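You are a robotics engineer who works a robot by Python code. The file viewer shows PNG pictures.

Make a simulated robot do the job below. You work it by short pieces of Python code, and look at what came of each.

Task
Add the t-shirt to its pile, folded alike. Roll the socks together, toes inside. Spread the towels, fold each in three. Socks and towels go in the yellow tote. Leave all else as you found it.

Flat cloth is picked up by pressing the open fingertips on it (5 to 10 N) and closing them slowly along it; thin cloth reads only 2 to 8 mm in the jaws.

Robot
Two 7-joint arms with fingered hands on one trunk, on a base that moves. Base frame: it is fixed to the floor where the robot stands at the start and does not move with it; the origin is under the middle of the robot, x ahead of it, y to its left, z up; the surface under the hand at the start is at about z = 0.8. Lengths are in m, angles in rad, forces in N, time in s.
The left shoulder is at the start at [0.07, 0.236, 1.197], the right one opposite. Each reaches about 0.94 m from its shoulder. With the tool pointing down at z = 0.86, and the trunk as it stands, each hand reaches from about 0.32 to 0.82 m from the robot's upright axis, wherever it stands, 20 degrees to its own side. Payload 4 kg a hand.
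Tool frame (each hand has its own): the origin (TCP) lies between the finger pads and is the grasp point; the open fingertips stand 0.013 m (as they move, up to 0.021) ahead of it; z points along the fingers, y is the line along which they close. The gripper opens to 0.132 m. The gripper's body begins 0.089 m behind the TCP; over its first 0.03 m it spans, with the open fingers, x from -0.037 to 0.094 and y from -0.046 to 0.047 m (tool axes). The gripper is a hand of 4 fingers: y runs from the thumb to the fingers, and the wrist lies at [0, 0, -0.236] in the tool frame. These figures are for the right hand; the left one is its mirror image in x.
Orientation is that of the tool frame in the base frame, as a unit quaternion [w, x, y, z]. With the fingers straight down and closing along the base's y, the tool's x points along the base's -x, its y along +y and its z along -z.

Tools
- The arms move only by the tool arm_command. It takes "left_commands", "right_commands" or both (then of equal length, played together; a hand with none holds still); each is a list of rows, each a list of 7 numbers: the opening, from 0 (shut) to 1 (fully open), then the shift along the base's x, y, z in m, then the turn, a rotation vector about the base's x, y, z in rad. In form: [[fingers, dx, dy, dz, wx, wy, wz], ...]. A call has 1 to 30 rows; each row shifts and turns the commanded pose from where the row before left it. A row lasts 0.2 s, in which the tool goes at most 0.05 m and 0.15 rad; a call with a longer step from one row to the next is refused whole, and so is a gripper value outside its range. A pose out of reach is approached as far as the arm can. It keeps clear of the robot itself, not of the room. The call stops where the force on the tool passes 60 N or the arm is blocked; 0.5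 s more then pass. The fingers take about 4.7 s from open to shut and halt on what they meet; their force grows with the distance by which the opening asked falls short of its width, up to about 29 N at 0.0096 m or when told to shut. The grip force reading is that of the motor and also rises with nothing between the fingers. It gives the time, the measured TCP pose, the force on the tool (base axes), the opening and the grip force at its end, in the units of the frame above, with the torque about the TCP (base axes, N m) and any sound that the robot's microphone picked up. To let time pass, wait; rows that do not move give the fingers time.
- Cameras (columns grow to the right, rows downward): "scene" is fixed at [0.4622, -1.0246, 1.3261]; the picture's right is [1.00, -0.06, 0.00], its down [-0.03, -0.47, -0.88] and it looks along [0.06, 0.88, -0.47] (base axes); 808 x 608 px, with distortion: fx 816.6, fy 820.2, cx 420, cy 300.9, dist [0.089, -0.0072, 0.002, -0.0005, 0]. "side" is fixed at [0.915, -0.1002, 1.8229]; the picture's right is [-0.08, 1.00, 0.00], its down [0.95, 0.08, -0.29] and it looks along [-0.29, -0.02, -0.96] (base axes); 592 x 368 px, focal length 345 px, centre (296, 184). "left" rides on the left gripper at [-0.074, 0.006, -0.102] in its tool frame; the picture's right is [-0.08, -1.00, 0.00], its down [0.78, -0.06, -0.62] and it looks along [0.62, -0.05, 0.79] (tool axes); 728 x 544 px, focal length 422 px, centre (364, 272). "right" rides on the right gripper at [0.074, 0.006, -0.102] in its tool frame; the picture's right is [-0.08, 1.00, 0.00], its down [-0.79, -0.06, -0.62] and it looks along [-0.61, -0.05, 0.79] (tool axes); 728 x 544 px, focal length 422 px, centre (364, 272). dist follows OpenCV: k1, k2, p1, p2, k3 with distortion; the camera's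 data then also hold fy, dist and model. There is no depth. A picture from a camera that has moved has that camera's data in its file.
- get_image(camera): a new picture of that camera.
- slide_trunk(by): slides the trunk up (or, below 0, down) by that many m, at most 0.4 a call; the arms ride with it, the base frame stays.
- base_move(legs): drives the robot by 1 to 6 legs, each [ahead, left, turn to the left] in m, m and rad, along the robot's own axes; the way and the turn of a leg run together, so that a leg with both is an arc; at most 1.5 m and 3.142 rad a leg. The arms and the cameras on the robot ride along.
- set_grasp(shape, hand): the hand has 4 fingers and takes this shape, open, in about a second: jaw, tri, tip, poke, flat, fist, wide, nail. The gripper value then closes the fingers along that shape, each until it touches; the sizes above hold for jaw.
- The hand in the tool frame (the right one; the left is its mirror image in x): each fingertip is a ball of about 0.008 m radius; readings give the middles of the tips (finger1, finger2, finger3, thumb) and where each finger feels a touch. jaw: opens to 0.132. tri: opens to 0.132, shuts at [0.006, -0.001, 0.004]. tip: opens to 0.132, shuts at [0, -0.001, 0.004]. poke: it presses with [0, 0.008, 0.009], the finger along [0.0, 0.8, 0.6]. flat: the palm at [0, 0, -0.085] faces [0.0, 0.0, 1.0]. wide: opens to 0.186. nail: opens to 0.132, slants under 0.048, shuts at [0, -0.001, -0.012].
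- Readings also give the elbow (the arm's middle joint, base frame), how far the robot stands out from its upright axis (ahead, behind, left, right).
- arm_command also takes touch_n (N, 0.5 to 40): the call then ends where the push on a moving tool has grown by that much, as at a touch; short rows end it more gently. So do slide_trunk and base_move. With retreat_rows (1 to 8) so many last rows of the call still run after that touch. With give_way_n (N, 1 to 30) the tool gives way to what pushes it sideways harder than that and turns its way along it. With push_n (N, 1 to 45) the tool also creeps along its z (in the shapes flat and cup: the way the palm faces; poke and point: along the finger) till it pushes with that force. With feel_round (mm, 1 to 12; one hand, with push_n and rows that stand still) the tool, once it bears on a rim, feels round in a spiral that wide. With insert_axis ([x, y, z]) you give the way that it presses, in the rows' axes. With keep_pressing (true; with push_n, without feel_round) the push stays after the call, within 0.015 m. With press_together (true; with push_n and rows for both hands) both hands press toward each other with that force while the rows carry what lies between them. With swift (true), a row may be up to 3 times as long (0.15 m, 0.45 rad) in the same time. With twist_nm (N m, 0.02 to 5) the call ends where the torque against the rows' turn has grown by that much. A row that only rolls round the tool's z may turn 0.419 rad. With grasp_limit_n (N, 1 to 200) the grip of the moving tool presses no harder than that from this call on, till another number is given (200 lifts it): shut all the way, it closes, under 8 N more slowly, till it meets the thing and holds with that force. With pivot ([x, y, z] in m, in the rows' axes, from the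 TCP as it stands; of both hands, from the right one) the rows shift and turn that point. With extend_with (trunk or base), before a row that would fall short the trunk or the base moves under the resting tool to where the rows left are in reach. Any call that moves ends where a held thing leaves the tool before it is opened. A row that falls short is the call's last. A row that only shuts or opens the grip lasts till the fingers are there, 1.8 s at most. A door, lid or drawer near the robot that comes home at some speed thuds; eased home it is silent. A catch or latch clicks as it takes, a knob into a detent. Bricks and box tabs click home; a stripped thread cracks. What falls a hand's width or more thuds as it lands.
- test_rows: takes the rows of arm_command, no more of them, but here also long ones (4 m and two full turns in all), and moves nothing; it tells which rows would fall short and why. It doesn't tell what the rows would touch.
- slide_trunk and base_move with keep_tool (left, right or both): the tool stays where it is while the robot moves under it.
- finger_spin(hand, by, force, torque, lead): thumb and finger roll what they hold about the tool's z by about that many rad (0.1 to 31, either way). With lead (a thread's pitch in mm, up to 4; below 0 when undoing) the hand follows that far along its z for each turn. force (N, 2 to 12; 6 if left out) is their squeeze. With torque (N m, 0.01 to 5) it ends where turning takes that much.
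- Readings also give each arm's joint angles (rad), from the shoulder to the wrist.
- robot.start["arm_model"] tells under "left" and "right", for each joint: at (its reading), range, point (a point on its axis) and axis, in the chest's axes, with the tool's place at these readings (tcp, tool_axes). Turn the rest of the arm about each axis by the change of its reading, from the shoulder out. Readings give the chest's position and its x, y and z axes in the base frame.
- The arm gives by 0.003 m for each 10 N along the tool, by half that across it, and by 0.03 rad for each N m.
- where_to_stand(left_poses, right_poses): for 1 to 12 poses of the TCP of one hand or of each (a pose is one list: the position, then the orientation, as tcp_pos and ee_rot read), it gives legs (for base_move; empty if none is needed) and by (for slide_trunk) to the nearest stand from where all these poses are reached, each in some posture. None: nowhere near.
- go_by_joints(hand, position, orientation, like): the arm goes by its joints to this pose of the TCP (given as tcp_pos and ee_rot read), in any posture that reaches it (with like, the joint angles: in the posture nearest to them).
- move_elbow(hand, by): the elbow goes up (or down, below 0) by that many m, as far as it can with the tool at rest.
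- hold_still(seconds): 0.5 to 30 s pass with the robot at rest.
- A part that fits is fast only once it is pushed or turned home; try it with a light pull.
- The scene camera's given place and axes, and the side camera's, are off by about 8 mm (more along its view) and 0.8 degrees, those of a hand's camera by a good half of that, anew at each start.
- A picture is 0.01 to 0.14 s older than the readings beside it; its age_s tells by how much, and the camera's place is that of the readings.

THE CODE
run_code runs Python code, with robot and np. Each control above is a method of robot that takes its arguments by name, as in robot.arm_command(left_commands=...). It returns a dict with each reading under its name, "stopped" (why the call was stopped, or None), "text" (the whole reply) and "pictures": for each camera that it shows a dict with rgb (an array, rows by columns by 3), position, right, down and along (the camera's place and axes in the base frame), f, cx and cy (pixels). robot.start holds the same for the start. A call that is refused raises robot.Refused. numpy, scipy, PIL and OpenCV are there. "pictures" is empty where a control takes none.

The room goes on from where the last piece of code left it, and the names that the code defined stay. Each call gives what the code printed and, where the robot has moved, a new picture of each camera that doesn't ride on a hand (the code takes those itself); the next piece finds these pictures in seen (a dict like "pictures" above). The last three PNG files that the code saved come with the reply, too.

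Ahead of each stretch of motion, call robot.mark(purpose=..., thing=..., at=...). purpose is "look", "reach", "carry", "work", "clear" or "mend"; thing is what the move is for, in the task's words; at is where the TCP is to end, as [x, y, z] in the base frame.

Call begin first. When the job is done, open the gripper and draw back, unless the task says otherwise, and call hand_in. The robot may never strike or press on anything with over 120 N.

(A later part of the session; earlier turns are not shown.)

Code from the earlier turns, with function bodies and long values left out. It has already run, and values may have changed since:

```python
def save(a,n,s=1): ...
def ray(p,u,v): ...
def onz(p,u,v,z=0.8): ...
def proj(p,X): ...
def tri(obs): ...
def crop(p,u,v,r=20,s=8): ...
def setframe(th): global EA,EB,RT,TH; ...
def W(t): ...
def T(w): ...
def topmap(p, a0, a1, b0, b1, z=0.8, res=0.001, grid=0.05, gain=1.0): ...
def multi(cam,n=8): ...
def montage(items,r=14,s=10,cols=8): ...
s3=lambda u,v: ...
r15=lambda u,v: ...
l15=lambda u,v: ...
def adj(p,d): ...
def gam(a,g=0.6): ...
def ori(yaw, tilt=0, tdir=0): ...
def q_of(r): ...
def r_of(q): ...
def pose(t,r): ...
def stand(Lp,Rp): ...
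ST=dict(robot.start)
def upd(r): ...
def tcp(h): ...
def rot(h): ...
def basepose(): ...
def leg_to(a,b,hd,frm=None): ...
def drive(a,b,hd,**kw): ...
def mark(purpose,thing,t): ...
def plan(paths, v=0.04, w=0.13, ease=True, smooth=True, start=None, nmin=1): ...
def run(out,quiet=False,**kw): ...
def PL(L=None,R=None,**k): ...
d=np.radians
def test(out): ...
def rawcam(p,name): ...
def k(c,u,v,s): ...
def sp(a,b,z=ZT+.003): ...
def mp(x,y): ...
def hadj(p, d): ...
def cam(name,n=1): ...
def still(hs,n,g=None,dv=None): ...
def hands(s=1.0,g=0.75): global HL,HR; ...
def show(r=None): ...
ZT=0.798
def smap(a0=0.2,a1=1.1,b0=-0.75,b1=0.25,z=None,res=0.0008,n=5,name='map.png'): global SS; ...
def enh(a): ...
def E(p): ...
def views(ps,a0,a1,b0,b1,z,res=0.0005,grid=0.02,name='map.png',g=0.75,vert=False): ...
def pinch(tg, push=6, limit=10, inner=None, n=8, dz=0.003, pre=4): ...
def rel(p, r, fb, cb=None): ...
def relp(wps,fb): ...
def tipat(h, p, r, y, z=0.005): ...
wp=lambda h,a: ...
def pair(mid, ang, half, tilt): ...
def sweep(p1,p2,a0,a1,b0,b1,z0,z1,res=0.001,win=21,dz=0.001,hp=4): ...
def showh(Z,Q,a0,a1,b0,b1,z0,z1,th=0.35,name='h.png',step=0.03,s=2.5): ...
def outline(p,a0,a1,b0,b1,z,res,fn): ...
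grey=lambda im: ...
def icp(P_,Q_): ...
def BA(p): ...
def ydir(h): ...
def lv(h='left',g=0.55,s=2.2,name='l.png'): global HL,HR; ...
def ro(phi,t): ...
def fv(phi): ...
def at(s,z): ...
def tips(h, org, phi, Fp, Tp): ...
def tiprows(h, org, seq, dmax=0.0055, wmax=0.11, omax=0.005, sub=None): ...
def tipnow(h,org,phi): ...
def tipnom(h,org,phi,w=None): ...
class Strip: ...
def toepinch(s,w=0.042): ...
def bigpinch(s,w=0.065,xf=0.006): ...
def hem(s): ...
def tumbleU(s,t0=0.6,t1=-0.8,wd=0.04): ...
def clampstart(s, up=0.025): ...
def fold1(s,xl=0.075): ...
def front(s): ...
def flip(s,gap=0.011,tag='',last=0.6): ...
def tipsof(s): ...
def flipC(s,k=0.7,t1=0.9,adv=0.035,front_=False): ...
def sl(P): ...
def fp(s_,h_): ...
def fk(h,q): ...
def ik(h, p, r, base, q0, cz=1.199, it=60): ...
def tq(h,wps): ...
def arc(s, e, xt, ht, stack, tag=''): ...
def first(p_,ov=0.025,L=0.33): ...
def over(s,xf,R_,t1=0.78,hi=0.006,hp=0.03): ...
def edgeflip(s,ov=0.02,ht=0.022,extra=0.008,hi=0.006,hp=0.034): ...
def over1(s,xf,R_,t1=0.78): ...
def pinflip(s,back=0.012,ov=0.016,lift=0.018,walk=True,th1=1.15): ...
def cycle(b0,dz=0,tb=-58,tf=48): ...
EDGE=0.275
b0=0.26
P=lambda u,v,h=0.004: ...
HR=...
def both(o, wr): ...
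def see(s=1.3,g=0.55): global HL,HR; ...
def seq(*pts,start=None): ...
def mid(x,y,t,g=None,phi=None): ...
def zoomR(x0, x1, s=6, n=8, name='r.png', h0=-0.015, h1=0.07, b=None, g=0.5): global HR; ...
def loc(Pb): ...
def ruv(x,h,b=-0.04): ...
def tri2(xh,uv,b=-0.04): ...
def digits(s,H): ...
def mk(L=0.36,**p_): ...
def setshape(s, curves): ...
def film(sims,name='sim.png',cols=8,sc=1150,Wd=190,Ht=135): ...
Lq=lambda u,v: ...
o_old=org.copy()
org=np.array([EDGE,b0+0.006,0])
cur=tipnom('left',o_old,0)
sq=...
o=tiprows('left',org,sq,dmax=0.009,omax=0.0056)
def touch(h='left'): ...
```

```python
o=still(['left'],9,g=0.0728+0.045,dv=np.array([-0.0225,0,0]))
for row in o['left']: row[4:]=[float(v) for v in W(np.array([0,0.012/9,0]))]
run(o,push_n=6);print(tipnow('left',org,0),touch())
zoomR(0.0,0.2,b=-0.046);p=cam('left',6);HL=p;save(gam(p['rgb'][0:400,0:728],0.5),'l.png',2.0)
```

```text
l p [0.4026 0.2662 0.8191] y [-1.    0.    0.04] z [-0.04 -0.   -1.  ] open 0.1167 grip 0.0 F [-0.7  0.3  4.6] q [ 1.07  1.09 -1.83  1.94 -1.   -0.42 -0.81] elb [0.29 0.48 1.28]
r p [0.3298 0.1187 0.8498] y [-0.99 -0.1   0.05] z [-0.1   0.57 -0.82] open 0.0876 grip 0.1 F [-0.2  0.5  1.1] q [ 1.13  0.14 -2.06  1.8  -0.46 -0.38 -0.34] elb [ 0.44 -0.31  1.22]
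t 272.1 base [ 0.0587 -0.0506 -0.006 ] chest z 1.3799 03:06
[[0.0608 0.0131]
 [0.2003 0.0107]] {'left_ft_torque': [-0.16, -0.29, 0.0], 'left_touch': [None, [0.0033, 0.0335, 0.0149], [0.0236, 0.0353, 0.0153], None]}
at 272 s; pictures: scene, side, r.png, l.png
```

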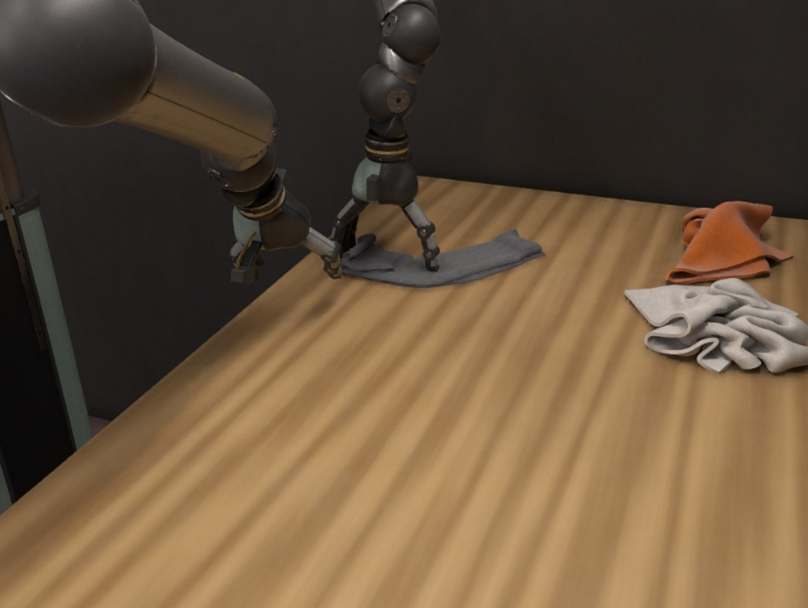

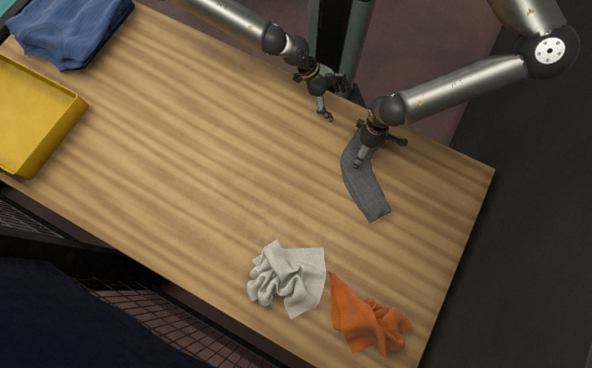

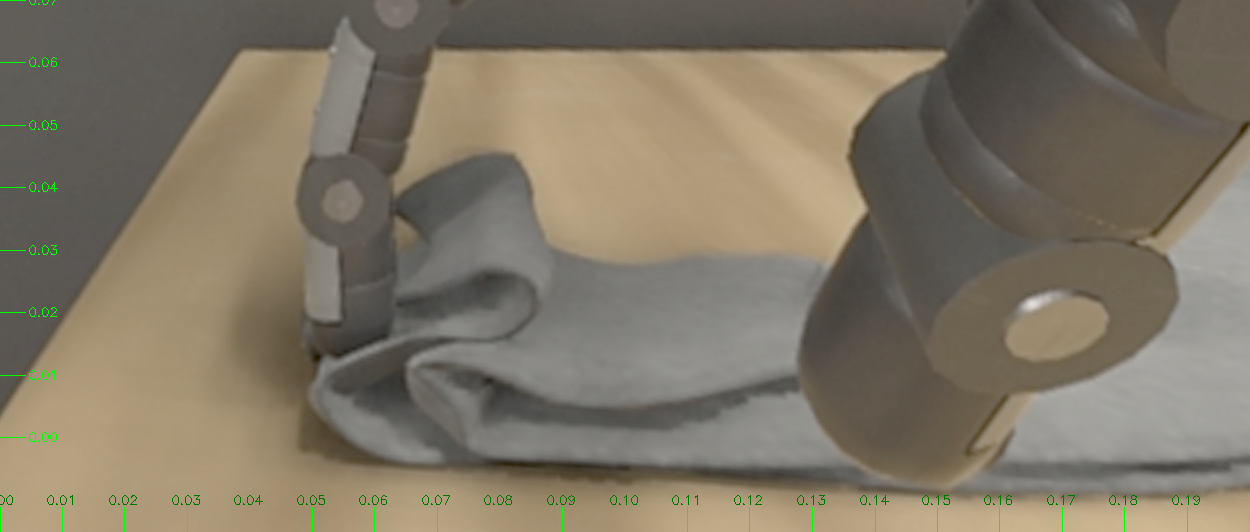

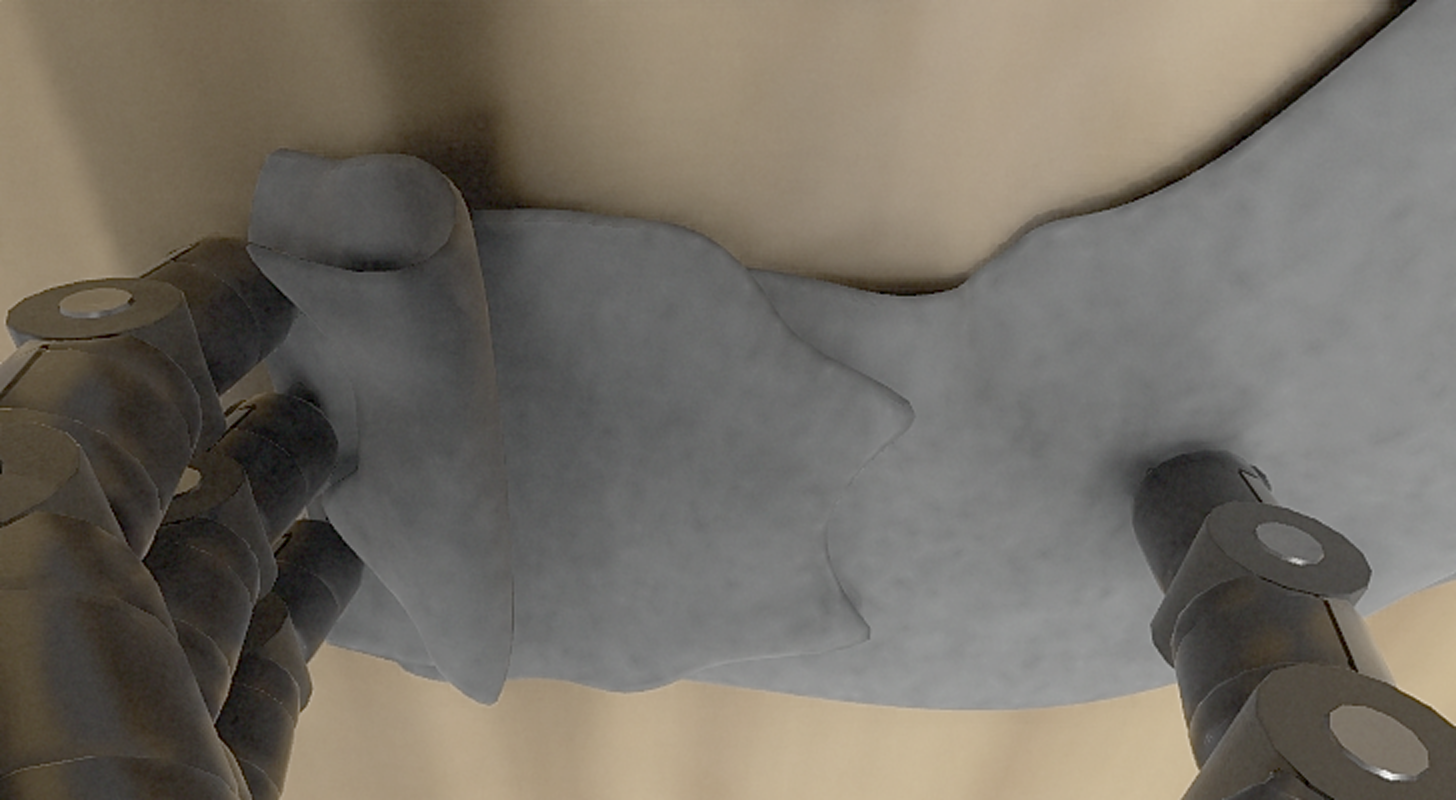

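```python
o=tiprows('left',org,seq(((0.06,0.028),(0.188,0.034)),((0.058,0.036),(0.086,0.051))),dmax=0.009,omax=0.0056)
mark('mend','socks: turn the hooked tip forward',tips('left',org,0,(0.066,0.013),(0.135,0.018))[0])
if test(o):
    run(o);print(tipnow('left',org,0))
    zoomR(0.0,0.2,b=-0.046);p=cam('left',6);HL=p;save(gam(p['rgb'][0:400,0:728],0.5),'l.png',2.0)
```

```text
21 rows: every row is in reach
l p [0.3443 0.2667 0.85  ] y [-0.89 -0.   -0.46] z [ 0.46  0.   -0.89] open 0.0156 grip 9.6 F [-0.2 -1.4  0.6] q [ 0.67  1.39 -2.06  2.3   0.46 -0.87 -1.84] elb [0.18 0.52 1.3 ]
r p [0.3299 0.1189 0.8497] y [-0.99 -0.1   0.05] z [-0.1   0.57 -0.82] open 0.0876 grip 0.1 F [0.2 0.6 1. ] q [ 1.13  0.15 -2.06  1.8  -0.46 -0.38 -0.34] elb [ 0.44 -0.31  1.22]
t 276.8 base [ 0.0587 -0.0506 -0.006 ] chest z 1.3799 03:08
[[0.0571 0.0352]
 [0.085  0.0515]]
at 277 s; pictures: scene, side, r.png, l.png
```

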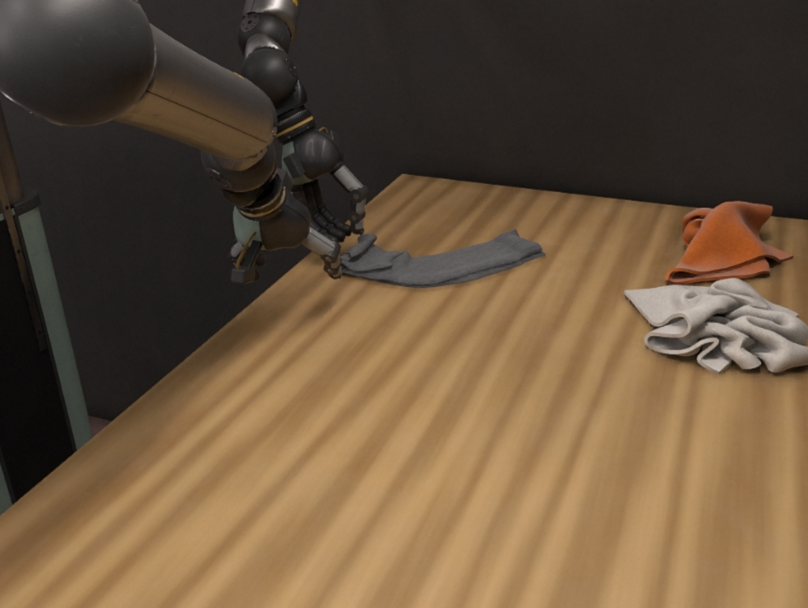

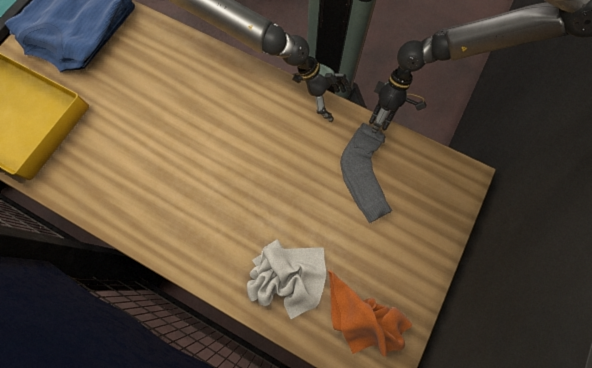

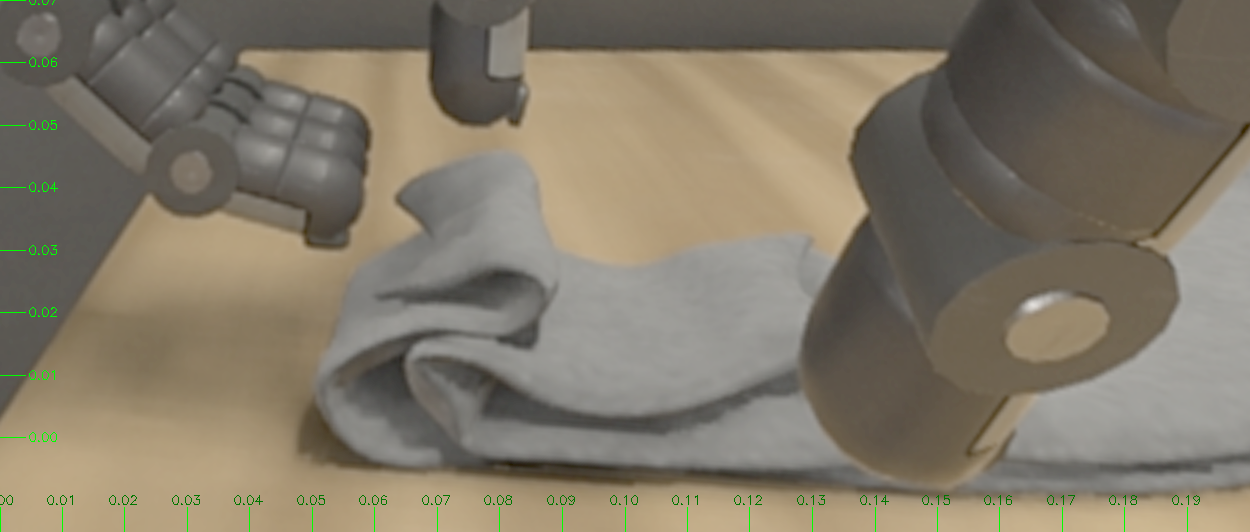

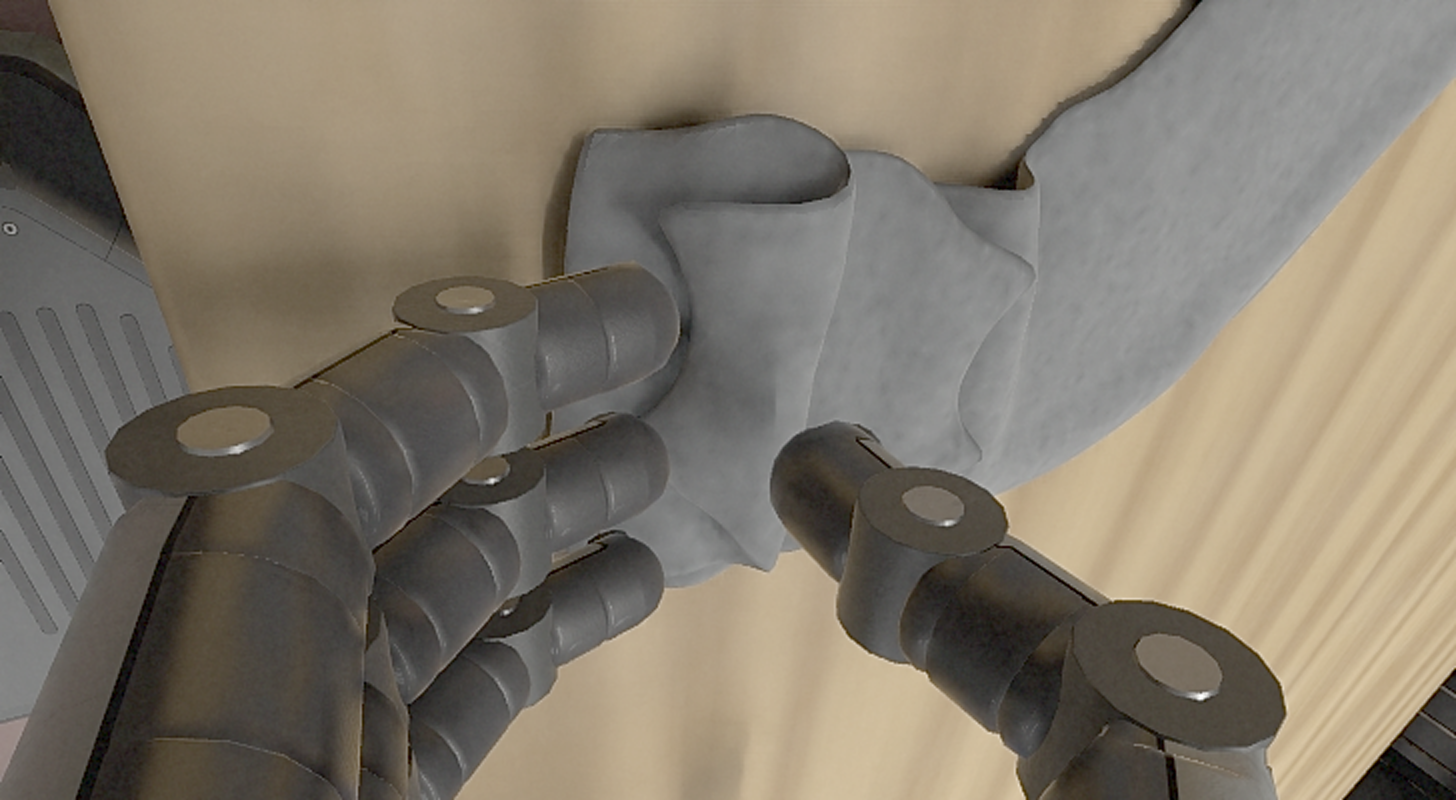

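```python
o=tiprows('left',org,seq(((0.0615,0.024),(0.083,0.037)),((0.0615,0.0125),(0.082,0.0225))),dmax=0.006,omax=0.0056)
if test(o):
    run(o,quiet=True);run(still(['left'],3),push_n=4);print(tipnow('left',org,0),touch())
    zoomR(0.0,0.2,b=-0.046);p=cam('left',6);HL=p;save(gam(p['rgb'][0:400,0:728],0.5),'l.png',2.0)
```

```text
6 rows: every row is in reach
l p [0.3447 0.2653 0.8227] y [-0.9  -0.   -0.44] z [ 0.44 -0.   -0.9 ] open 0.0029 grip 0.7 F [-0.4 -1.   1.4] q [ 0.65  1.32 -2.06  2.22  0.44 -0.85 -1.78] elb [0.19 0.51 1.28]
r p [0.33   0.1188 0.8496] y [-0.99 -0.1   0.05] z [-0.1   0.57 -0.82] open 0.0876 grip 0.0 F [-0.2  0.7  1. ] q [ 1.13  0.15 -2.06  1.8  -0.46 -0.38 -0.34] elb [ 0.44 -0.31  1.22]
t 279.8 base [ 0.0587 -0.0506 -0.006 ] chest z 1.3798 03:09
[[0.0634 0.0102]
 [0.0796 0.0201]] {'left_ft_torque': [0.14, -0.06, 0.07], 'left_touch': [None, [0.0033, 0.0335, 0.0149], [0.0236, 0.0353, 0.0153], None]}
at 280 s; pictures: scene, side, r.png, l.png
```

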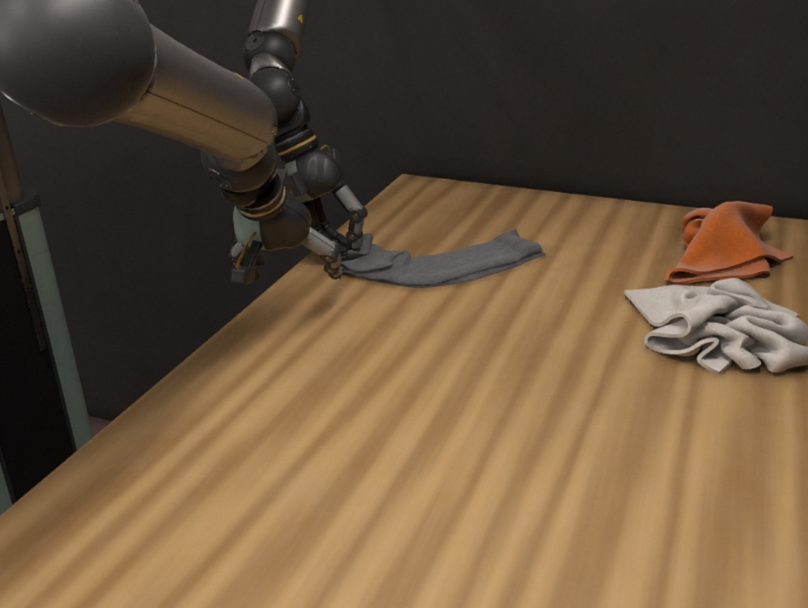

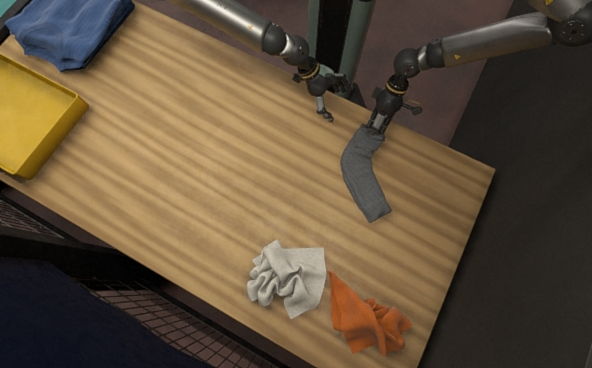

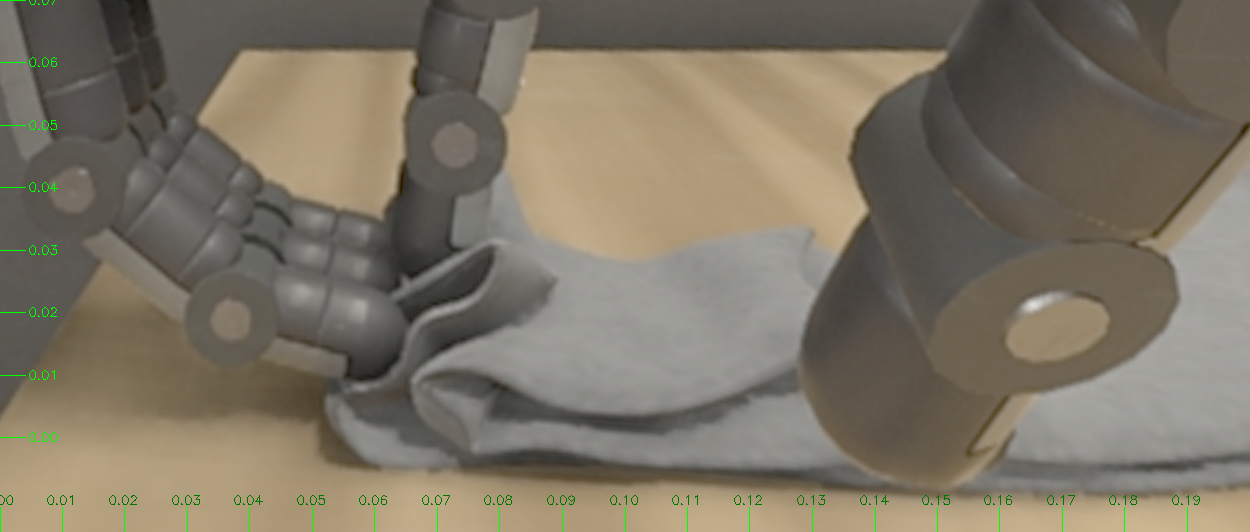

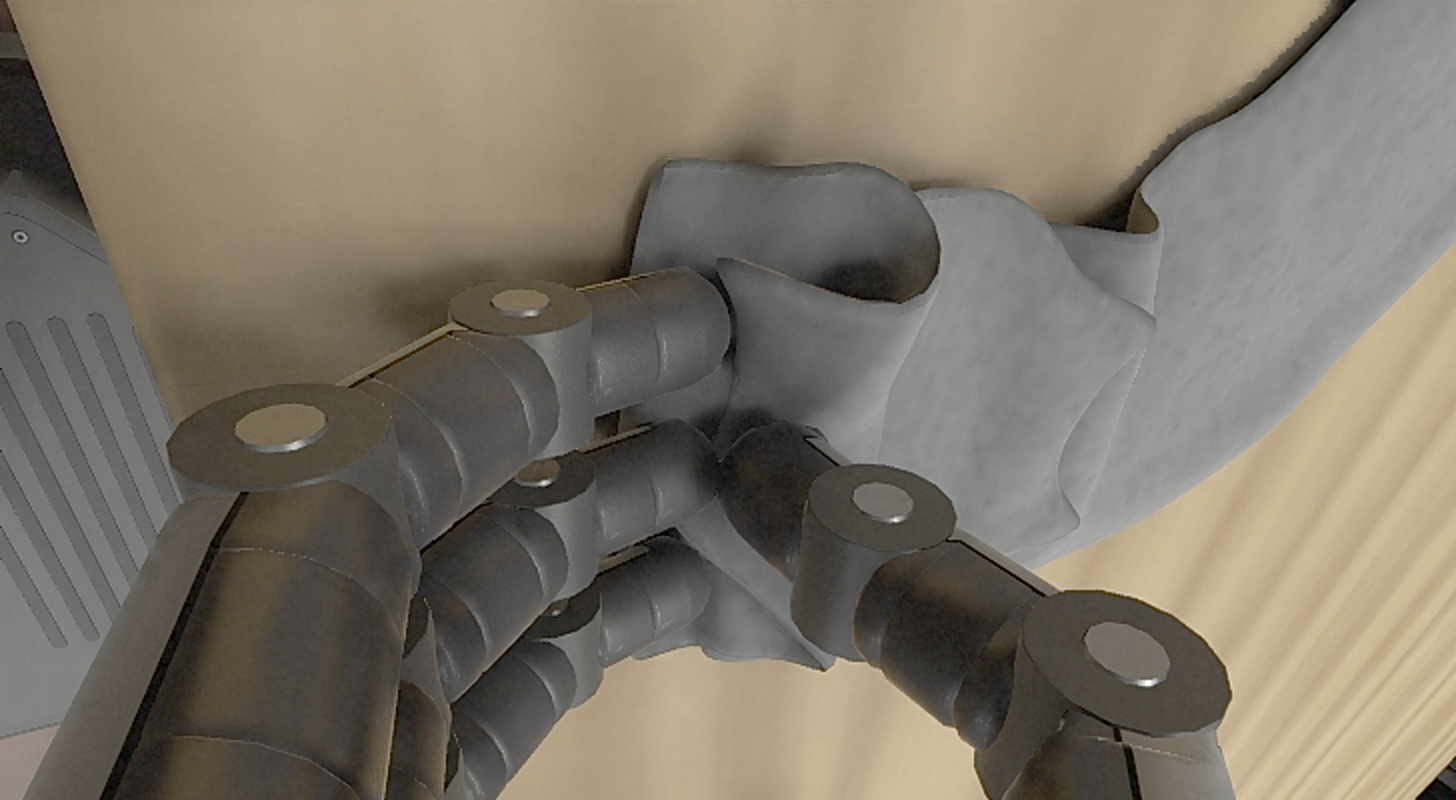

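```python
F_=(0.063,0.0088)
o=tiprows('left',org,seq((F_,(0.083,0.0175)),(F_,(0.098,0.0165)),((0.063,0.009),(0.112,0.0155)),((0.063,0.0095),(0.124,0.0145))),dmax=0.006,omax=0.004)
if test(o):
    run(o);print(tipnow('left',org,0))
    zoomR(0.0,0.2,b=-0.046);p=cam('left',6);HL=p;save(gam(p['rgb'][0:400,0:728],0.5),'l.png',2.0)
```

```text
12 rows: every row is in reach
l p [0.3675 0.2667 0.8208] y [-1.   -0.   -0.08] z [ 0.08 -0.   -1.  ] open 0.0437 grip 0.1 F [ 0.1 -0.9  2.5] q [ 0.95  1.21 -1.81  2.1  -0.83 -0.63 -0.89] elb [0.25 0.5  1.29]
r p [0.3302 0.1188 0.8496] y [-0.99 -0.1   0.05] z [-0.1   0.57 -0.82] open 0.0876 grip 0.0 F [-0.2  0.5  0.9] q [ 1.13  0.15 -2.06  1.8  -0.46 -0.38 -0.34] elb [ 0.44 -0.31  1.22]
t 282.7 base [ 0.0587 -0.0506 -0.006 ] chest z 1.3797 03:09
[[0.0633 0.01  ]
 [0.1235 0.0158]]
at 283 s; pictures: scene, side, r.png, l.png
```

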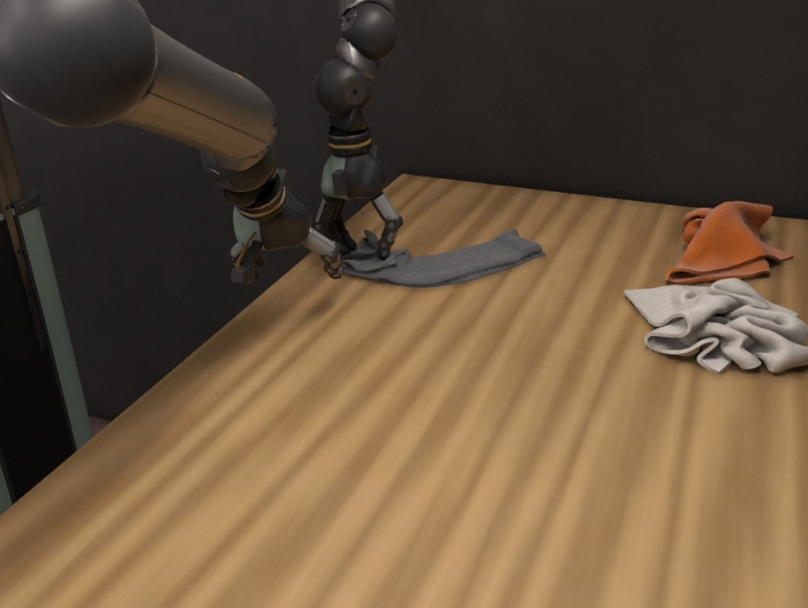

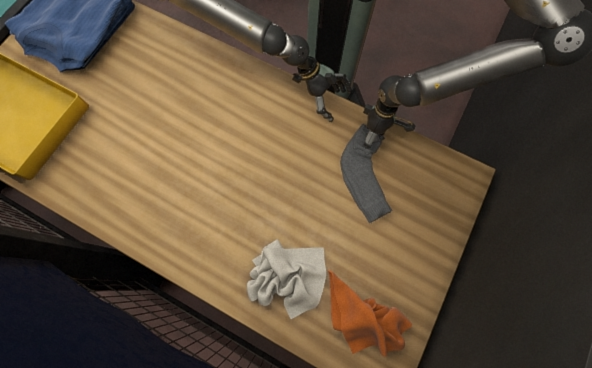

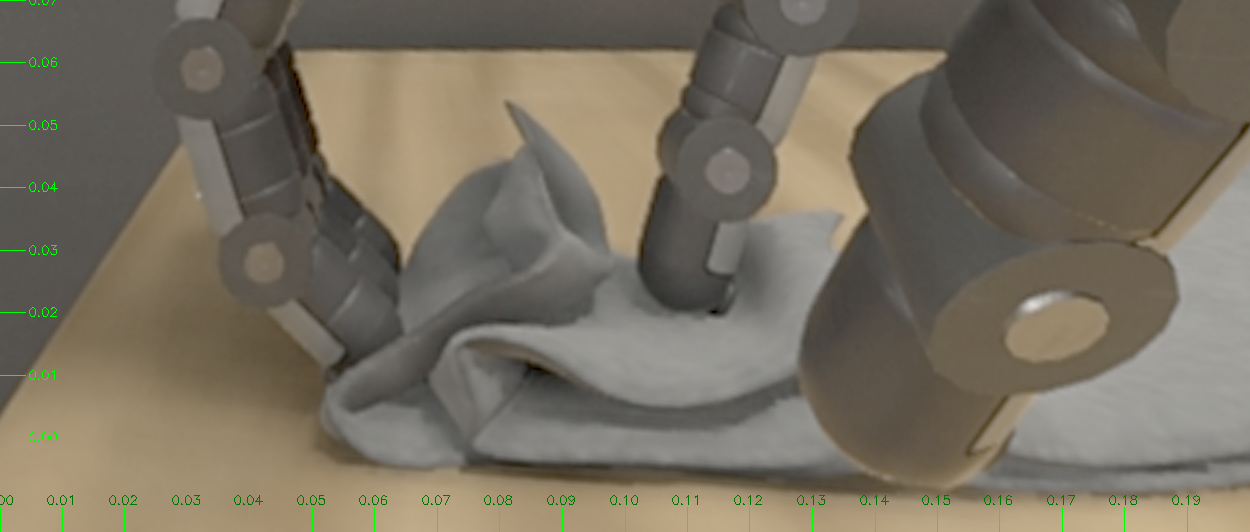

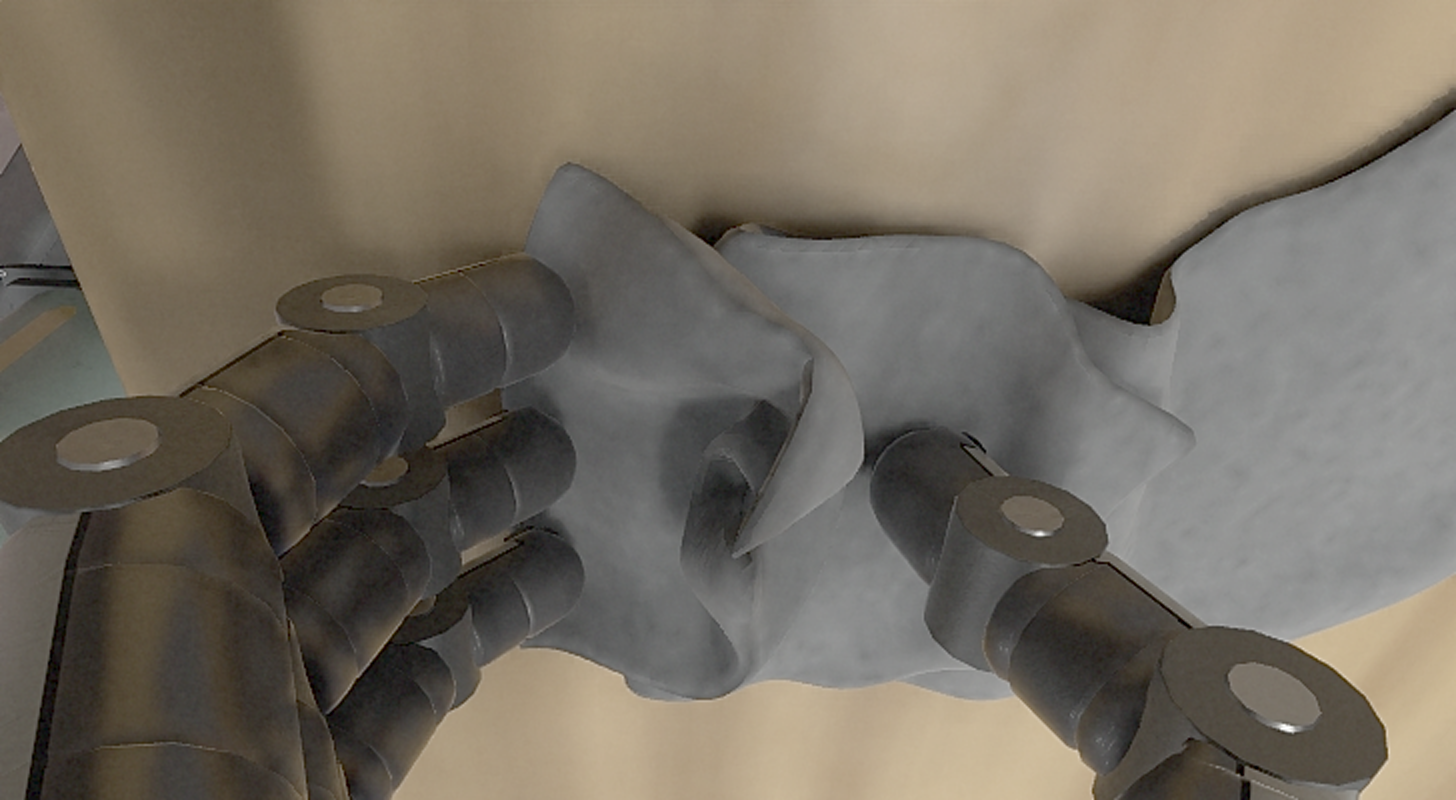

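```python
F_=(0.063,0.0098)
o=tiprows('left',org,seq((F_,(0.128,0.025)),(F_,(0.144,0.024)),(F_,(0.145,0.0135)),(F_,(0.118,0.0128))),dmax=0.006,omax=0.005)
mark('work','socks: roll',tips('left',org,0,F_,(0.1,0.013))[0])
if test(o):
    run(o);print(tipnow('left',org,0))
    zoomR(0.0,0.2,b=-0.046);p=cam('left',6);HL=p;save(gam(p['rgb'][0:400,0:728],0.5),'l.png',2.0)
```

```text
14 rows: every row is in reach
l p [0.3634 0.2656 0.8193] y [-1.    0.   -0.06] z [ 0.06  0.   -1.  ] open 0.0390 grip 1.9 F [ 0.2 -0.   3.7] q [ 0.94  1.2  -1.8   2.1  -0.86 -0.62 -0.87] elb [0.25 0.5  1.28]
r p [0.3299 0.1188 0.8497] y [-0.99 -0.1   0.05] z [-0.1   0.57 -0.82] open 0.0876 grip 0.2 F [0.3 0.  1. ] q [ 1.13  0.15 -2.06  1.8  -0.46 -0.38 -0.34] elb [ 0.44 -0.31  1.22]
t 286.4 base [ 0.0587 -0.0506 -0.006 ] chest z 1.3798 03:10
[[0.062  0.0088]
 [0.1173 0.0137]]
at 287 s; pictures: scene, side, r.png, l.png
```

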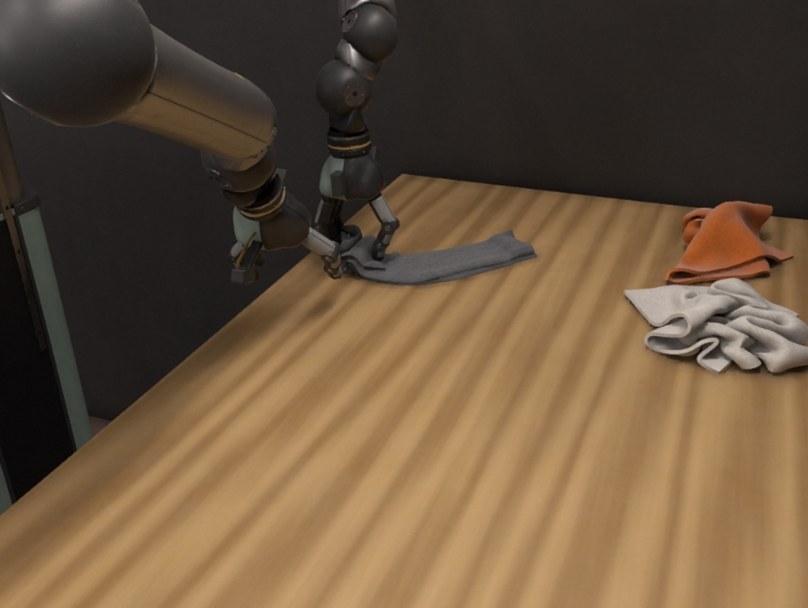

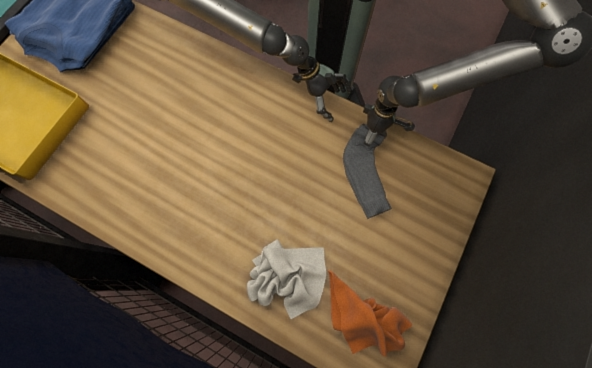

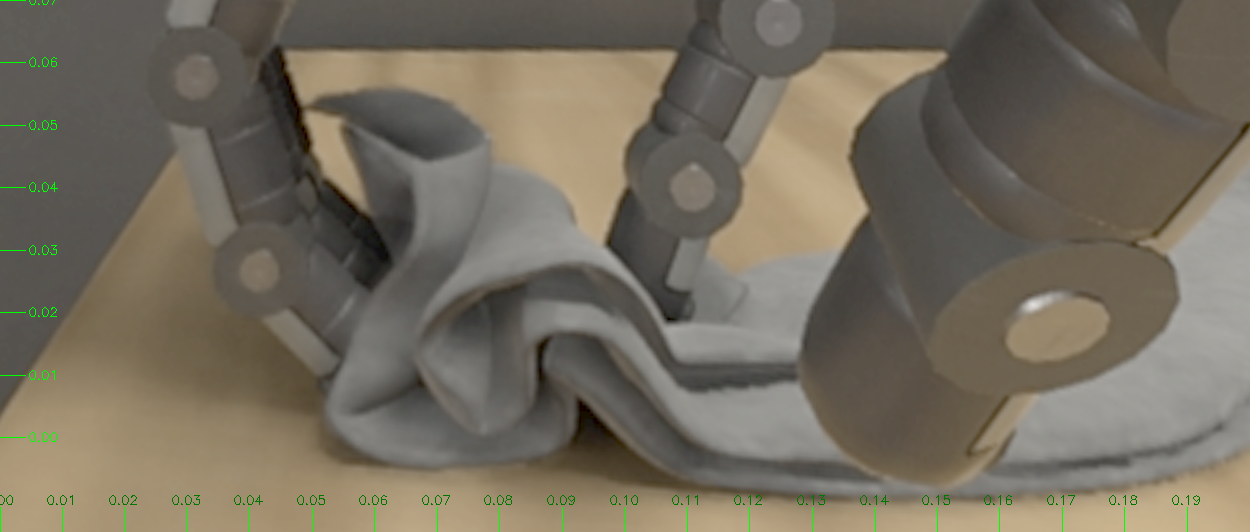

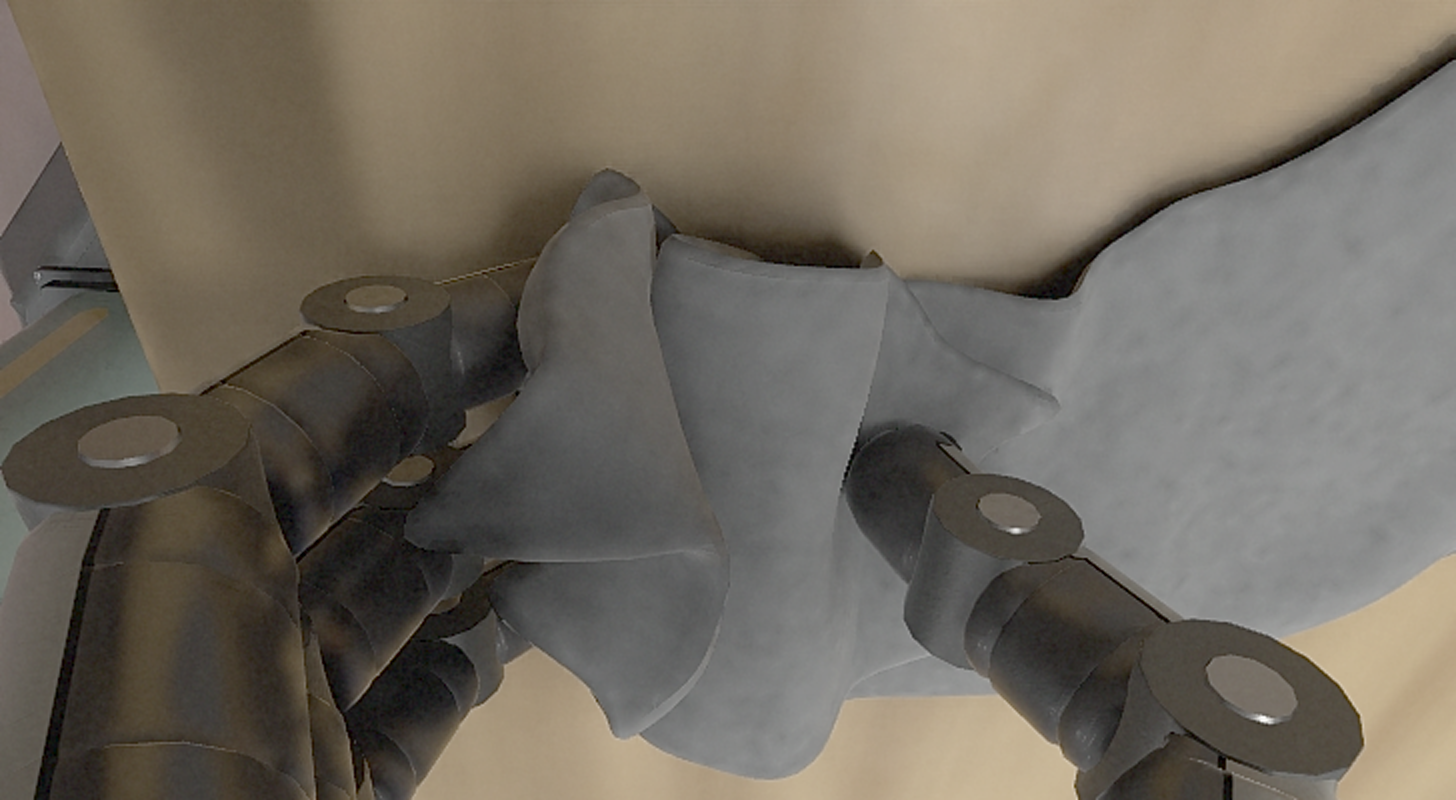

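```python
SS=cam('side',5);save(topmap(SS,0.27,0.66,0.15,0.48,z=ZT+0.004,res=0.0006,grid=0.02),'map.png')
Rr=ori(d(268),d(40),d(88));wR=0.03
def rp(a_,b_,h_): return tipat('right',[a_,b_,ZT+h_],Rr,wR/2+0.008)
wr=[([0.43,0.14,0.875],ori(d(215),d(36),d(95)),0.06),(rp(0.495,0.26,0.05),Rr,wR),(rp(0.497,0.282,0.014),Rr,wR)]
o=PL(R=wr,v=0.04,w=0.14);print(test(o),tq('right',wr+[(rp(0.527,0.282,0.011),Rr)]))
```

```text
13 rows: right hand would fall short: row 13 (row 13: the arm would meet the robot's body; short by 0.009 m and 0.0 rad; the last pose is in reach with the trunk moved by -0.05 m; with extend_with the robot looks for a place from which the rows are in reach)
False right hand would fall short: row 3, 4 (row 3: the arm would meet the robot's body; short by 0.007 m and 0.0 rad; the last pose is in reach with the trunk moved by -0.1 m; with extend_with the robot looks for a place from which the rows are in reach)
at 287 s; pictures: scene, side, map.png
```

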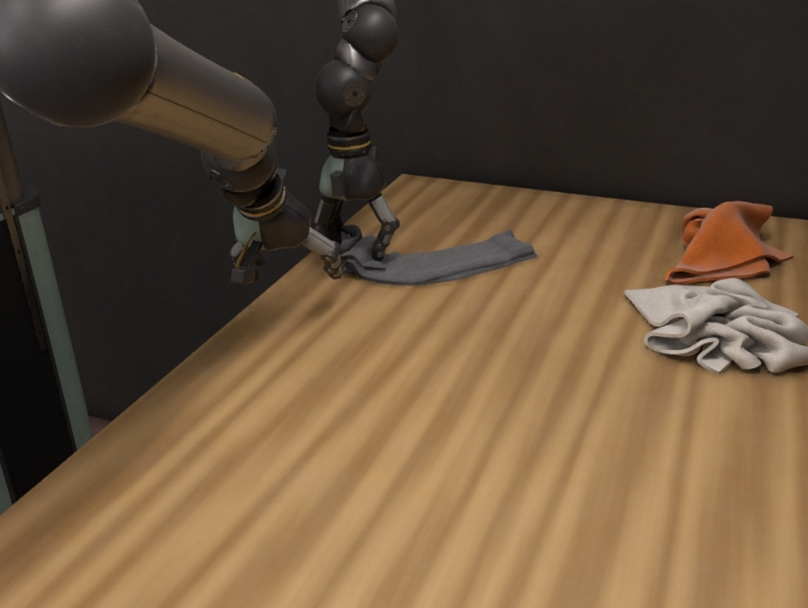

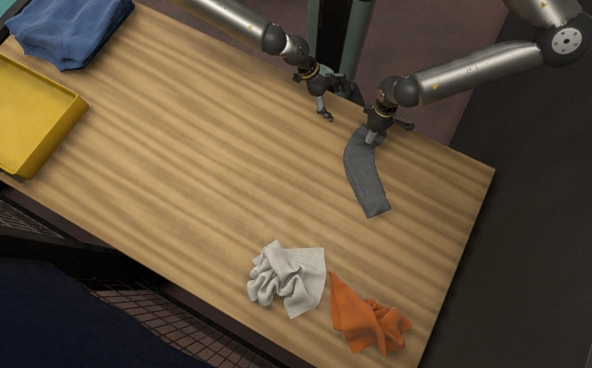

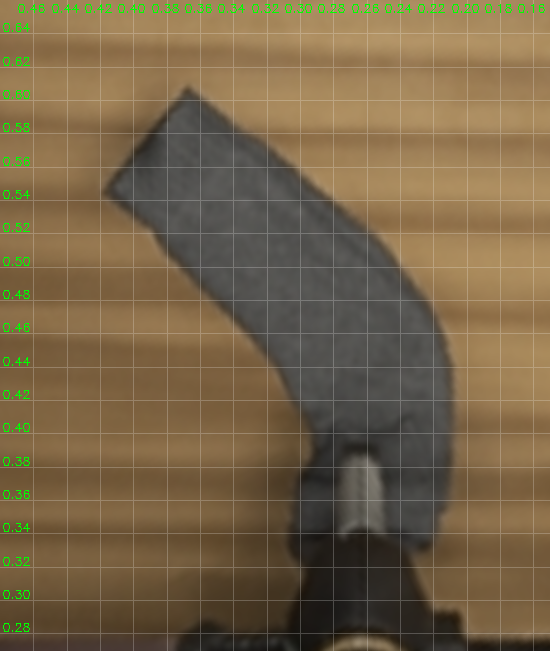

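```python
for td,tl in [(88,48),(80,48),(75,52)]:
    Rr=ori(d(td+180),d(tl),d(td));wR=0.08
    wr=[([0.43,0.14,0.875],ori(d(215),d(40),d(92)),wR),(rp(0.485,0.25,0.045),Rr,wR),(rp(0.487,0.268,0.014),Rr,wR)]
    print(td,tl,tq('right',wr+[(rp(0.517,0.268,0.011),Rr)])[:200])
```

```text
88 48 every row is in reach
80 48 every row is in reach
75 52 every row is in reach
at 287 s; pictures: scene, side
```

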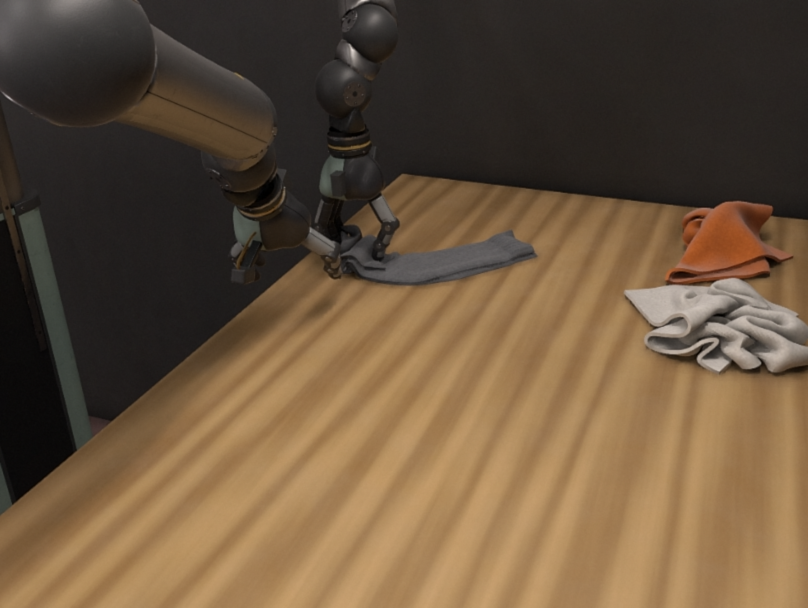

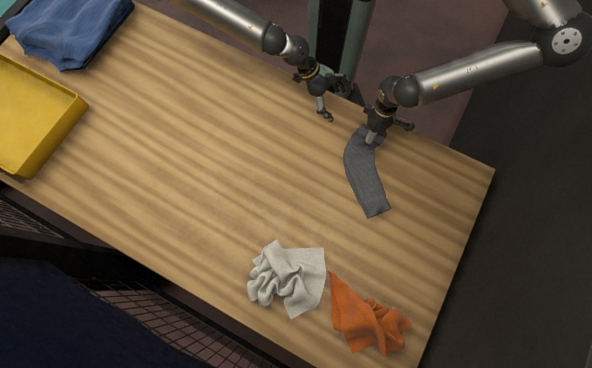

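```python
Rr=ori(d(268),d(48),d(88));wR=0.08
wr=[([0.43,0.14,0.875],ori(d(215),d(40),d(92)),wR),(rp(0.487,0.25,0.045),Rr,wR),(rp(0.489,0.268,0.018),Rr,wR)]
mark('mend','socks: hold the heel and draw the ruck out',rp(0.516,0.268,0.011))
run(PL(R=wr,v=0.04,w=0.14),quiet=True)
r=run(still(['right'],8,dv=np.array([0,0,-0.014])),touch_n=2.5)
run(still(['right'],6,dv=np.array([0.027,0,0])))
def see2(s=1.3,g=0.5):
    global HL,HR
    HL=cam('left',5);HR=cam('right',5);save(gam(np.hstack([HL['rgb'],np.rot90(HR['rgb'],-1)[92:636]]),g),'hands.png',s)
see2(1.4)
```

```text
STOPPED: stopped in row 7 (right hand): the force on the tool changed by as much as was asked; the commanded pose now lies on the row's line, as far along as the tool got
  > stopped in row 7 (right hand): the force on the tool changed by as much as was asked; the commanded pose now lies on the row's line, as far along as the tool got
l p [0.3629 0.2657 0.8198] y [-1.    0.   -0.06] z [ 0.06  0.   -1.  ] open 0.0364 grip 0.0 F [-0.3  0.1  2.5] q [ 0.93  1.2  -1.8   2.1  -0.86 -0.62 -0.87] elb [0.25 0.5  1.28]
r p [0.4904 0.2962 0.8458] y [-0.03 -0.67 -0.74] z [ 0.02  0.74 -0.67] open 0.0793 grip 0.0 F [-1.   0.6  2.7] q [ 1.08 -0.29 -2.1   0.95 -0.19  0.05 -1.86] elb [ 0.41 -0.16  1.21]
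t 292.2 base [ 0.0588 -0.0507 -0.006 ] chest z 1.3806 03:12
l p [0.3631 0.2657 0.8197] y [-1.    0.   -0.06] z [ 0.06  0.   -1.  ] open 0.0374 grip 0.1 F [0.4 0.2 1.8] q [ 0.94  1.2  -1.8   2.1  -0.86 -0.62 -0.87] elb [0.25 0.5  1.28]
r p [0.5166 0.2964 0.8461] y [-0.03 -0.67 -0.74] z [ 0.02  0.74 -0.67] open 0.0803 grip 0.1 F [-1.4  0.2  3. ] q [ 1.08 -0.32 -2.1   0.83 -0.2   0.14 -1.86] elb [ 0.41 -0.15  1.22]
t 294.1 base [ 0.0587 -0.0506 -0.006 ] chest z 1.3806 03:12
at 294 s; pictures: scene, side, hands.png
```

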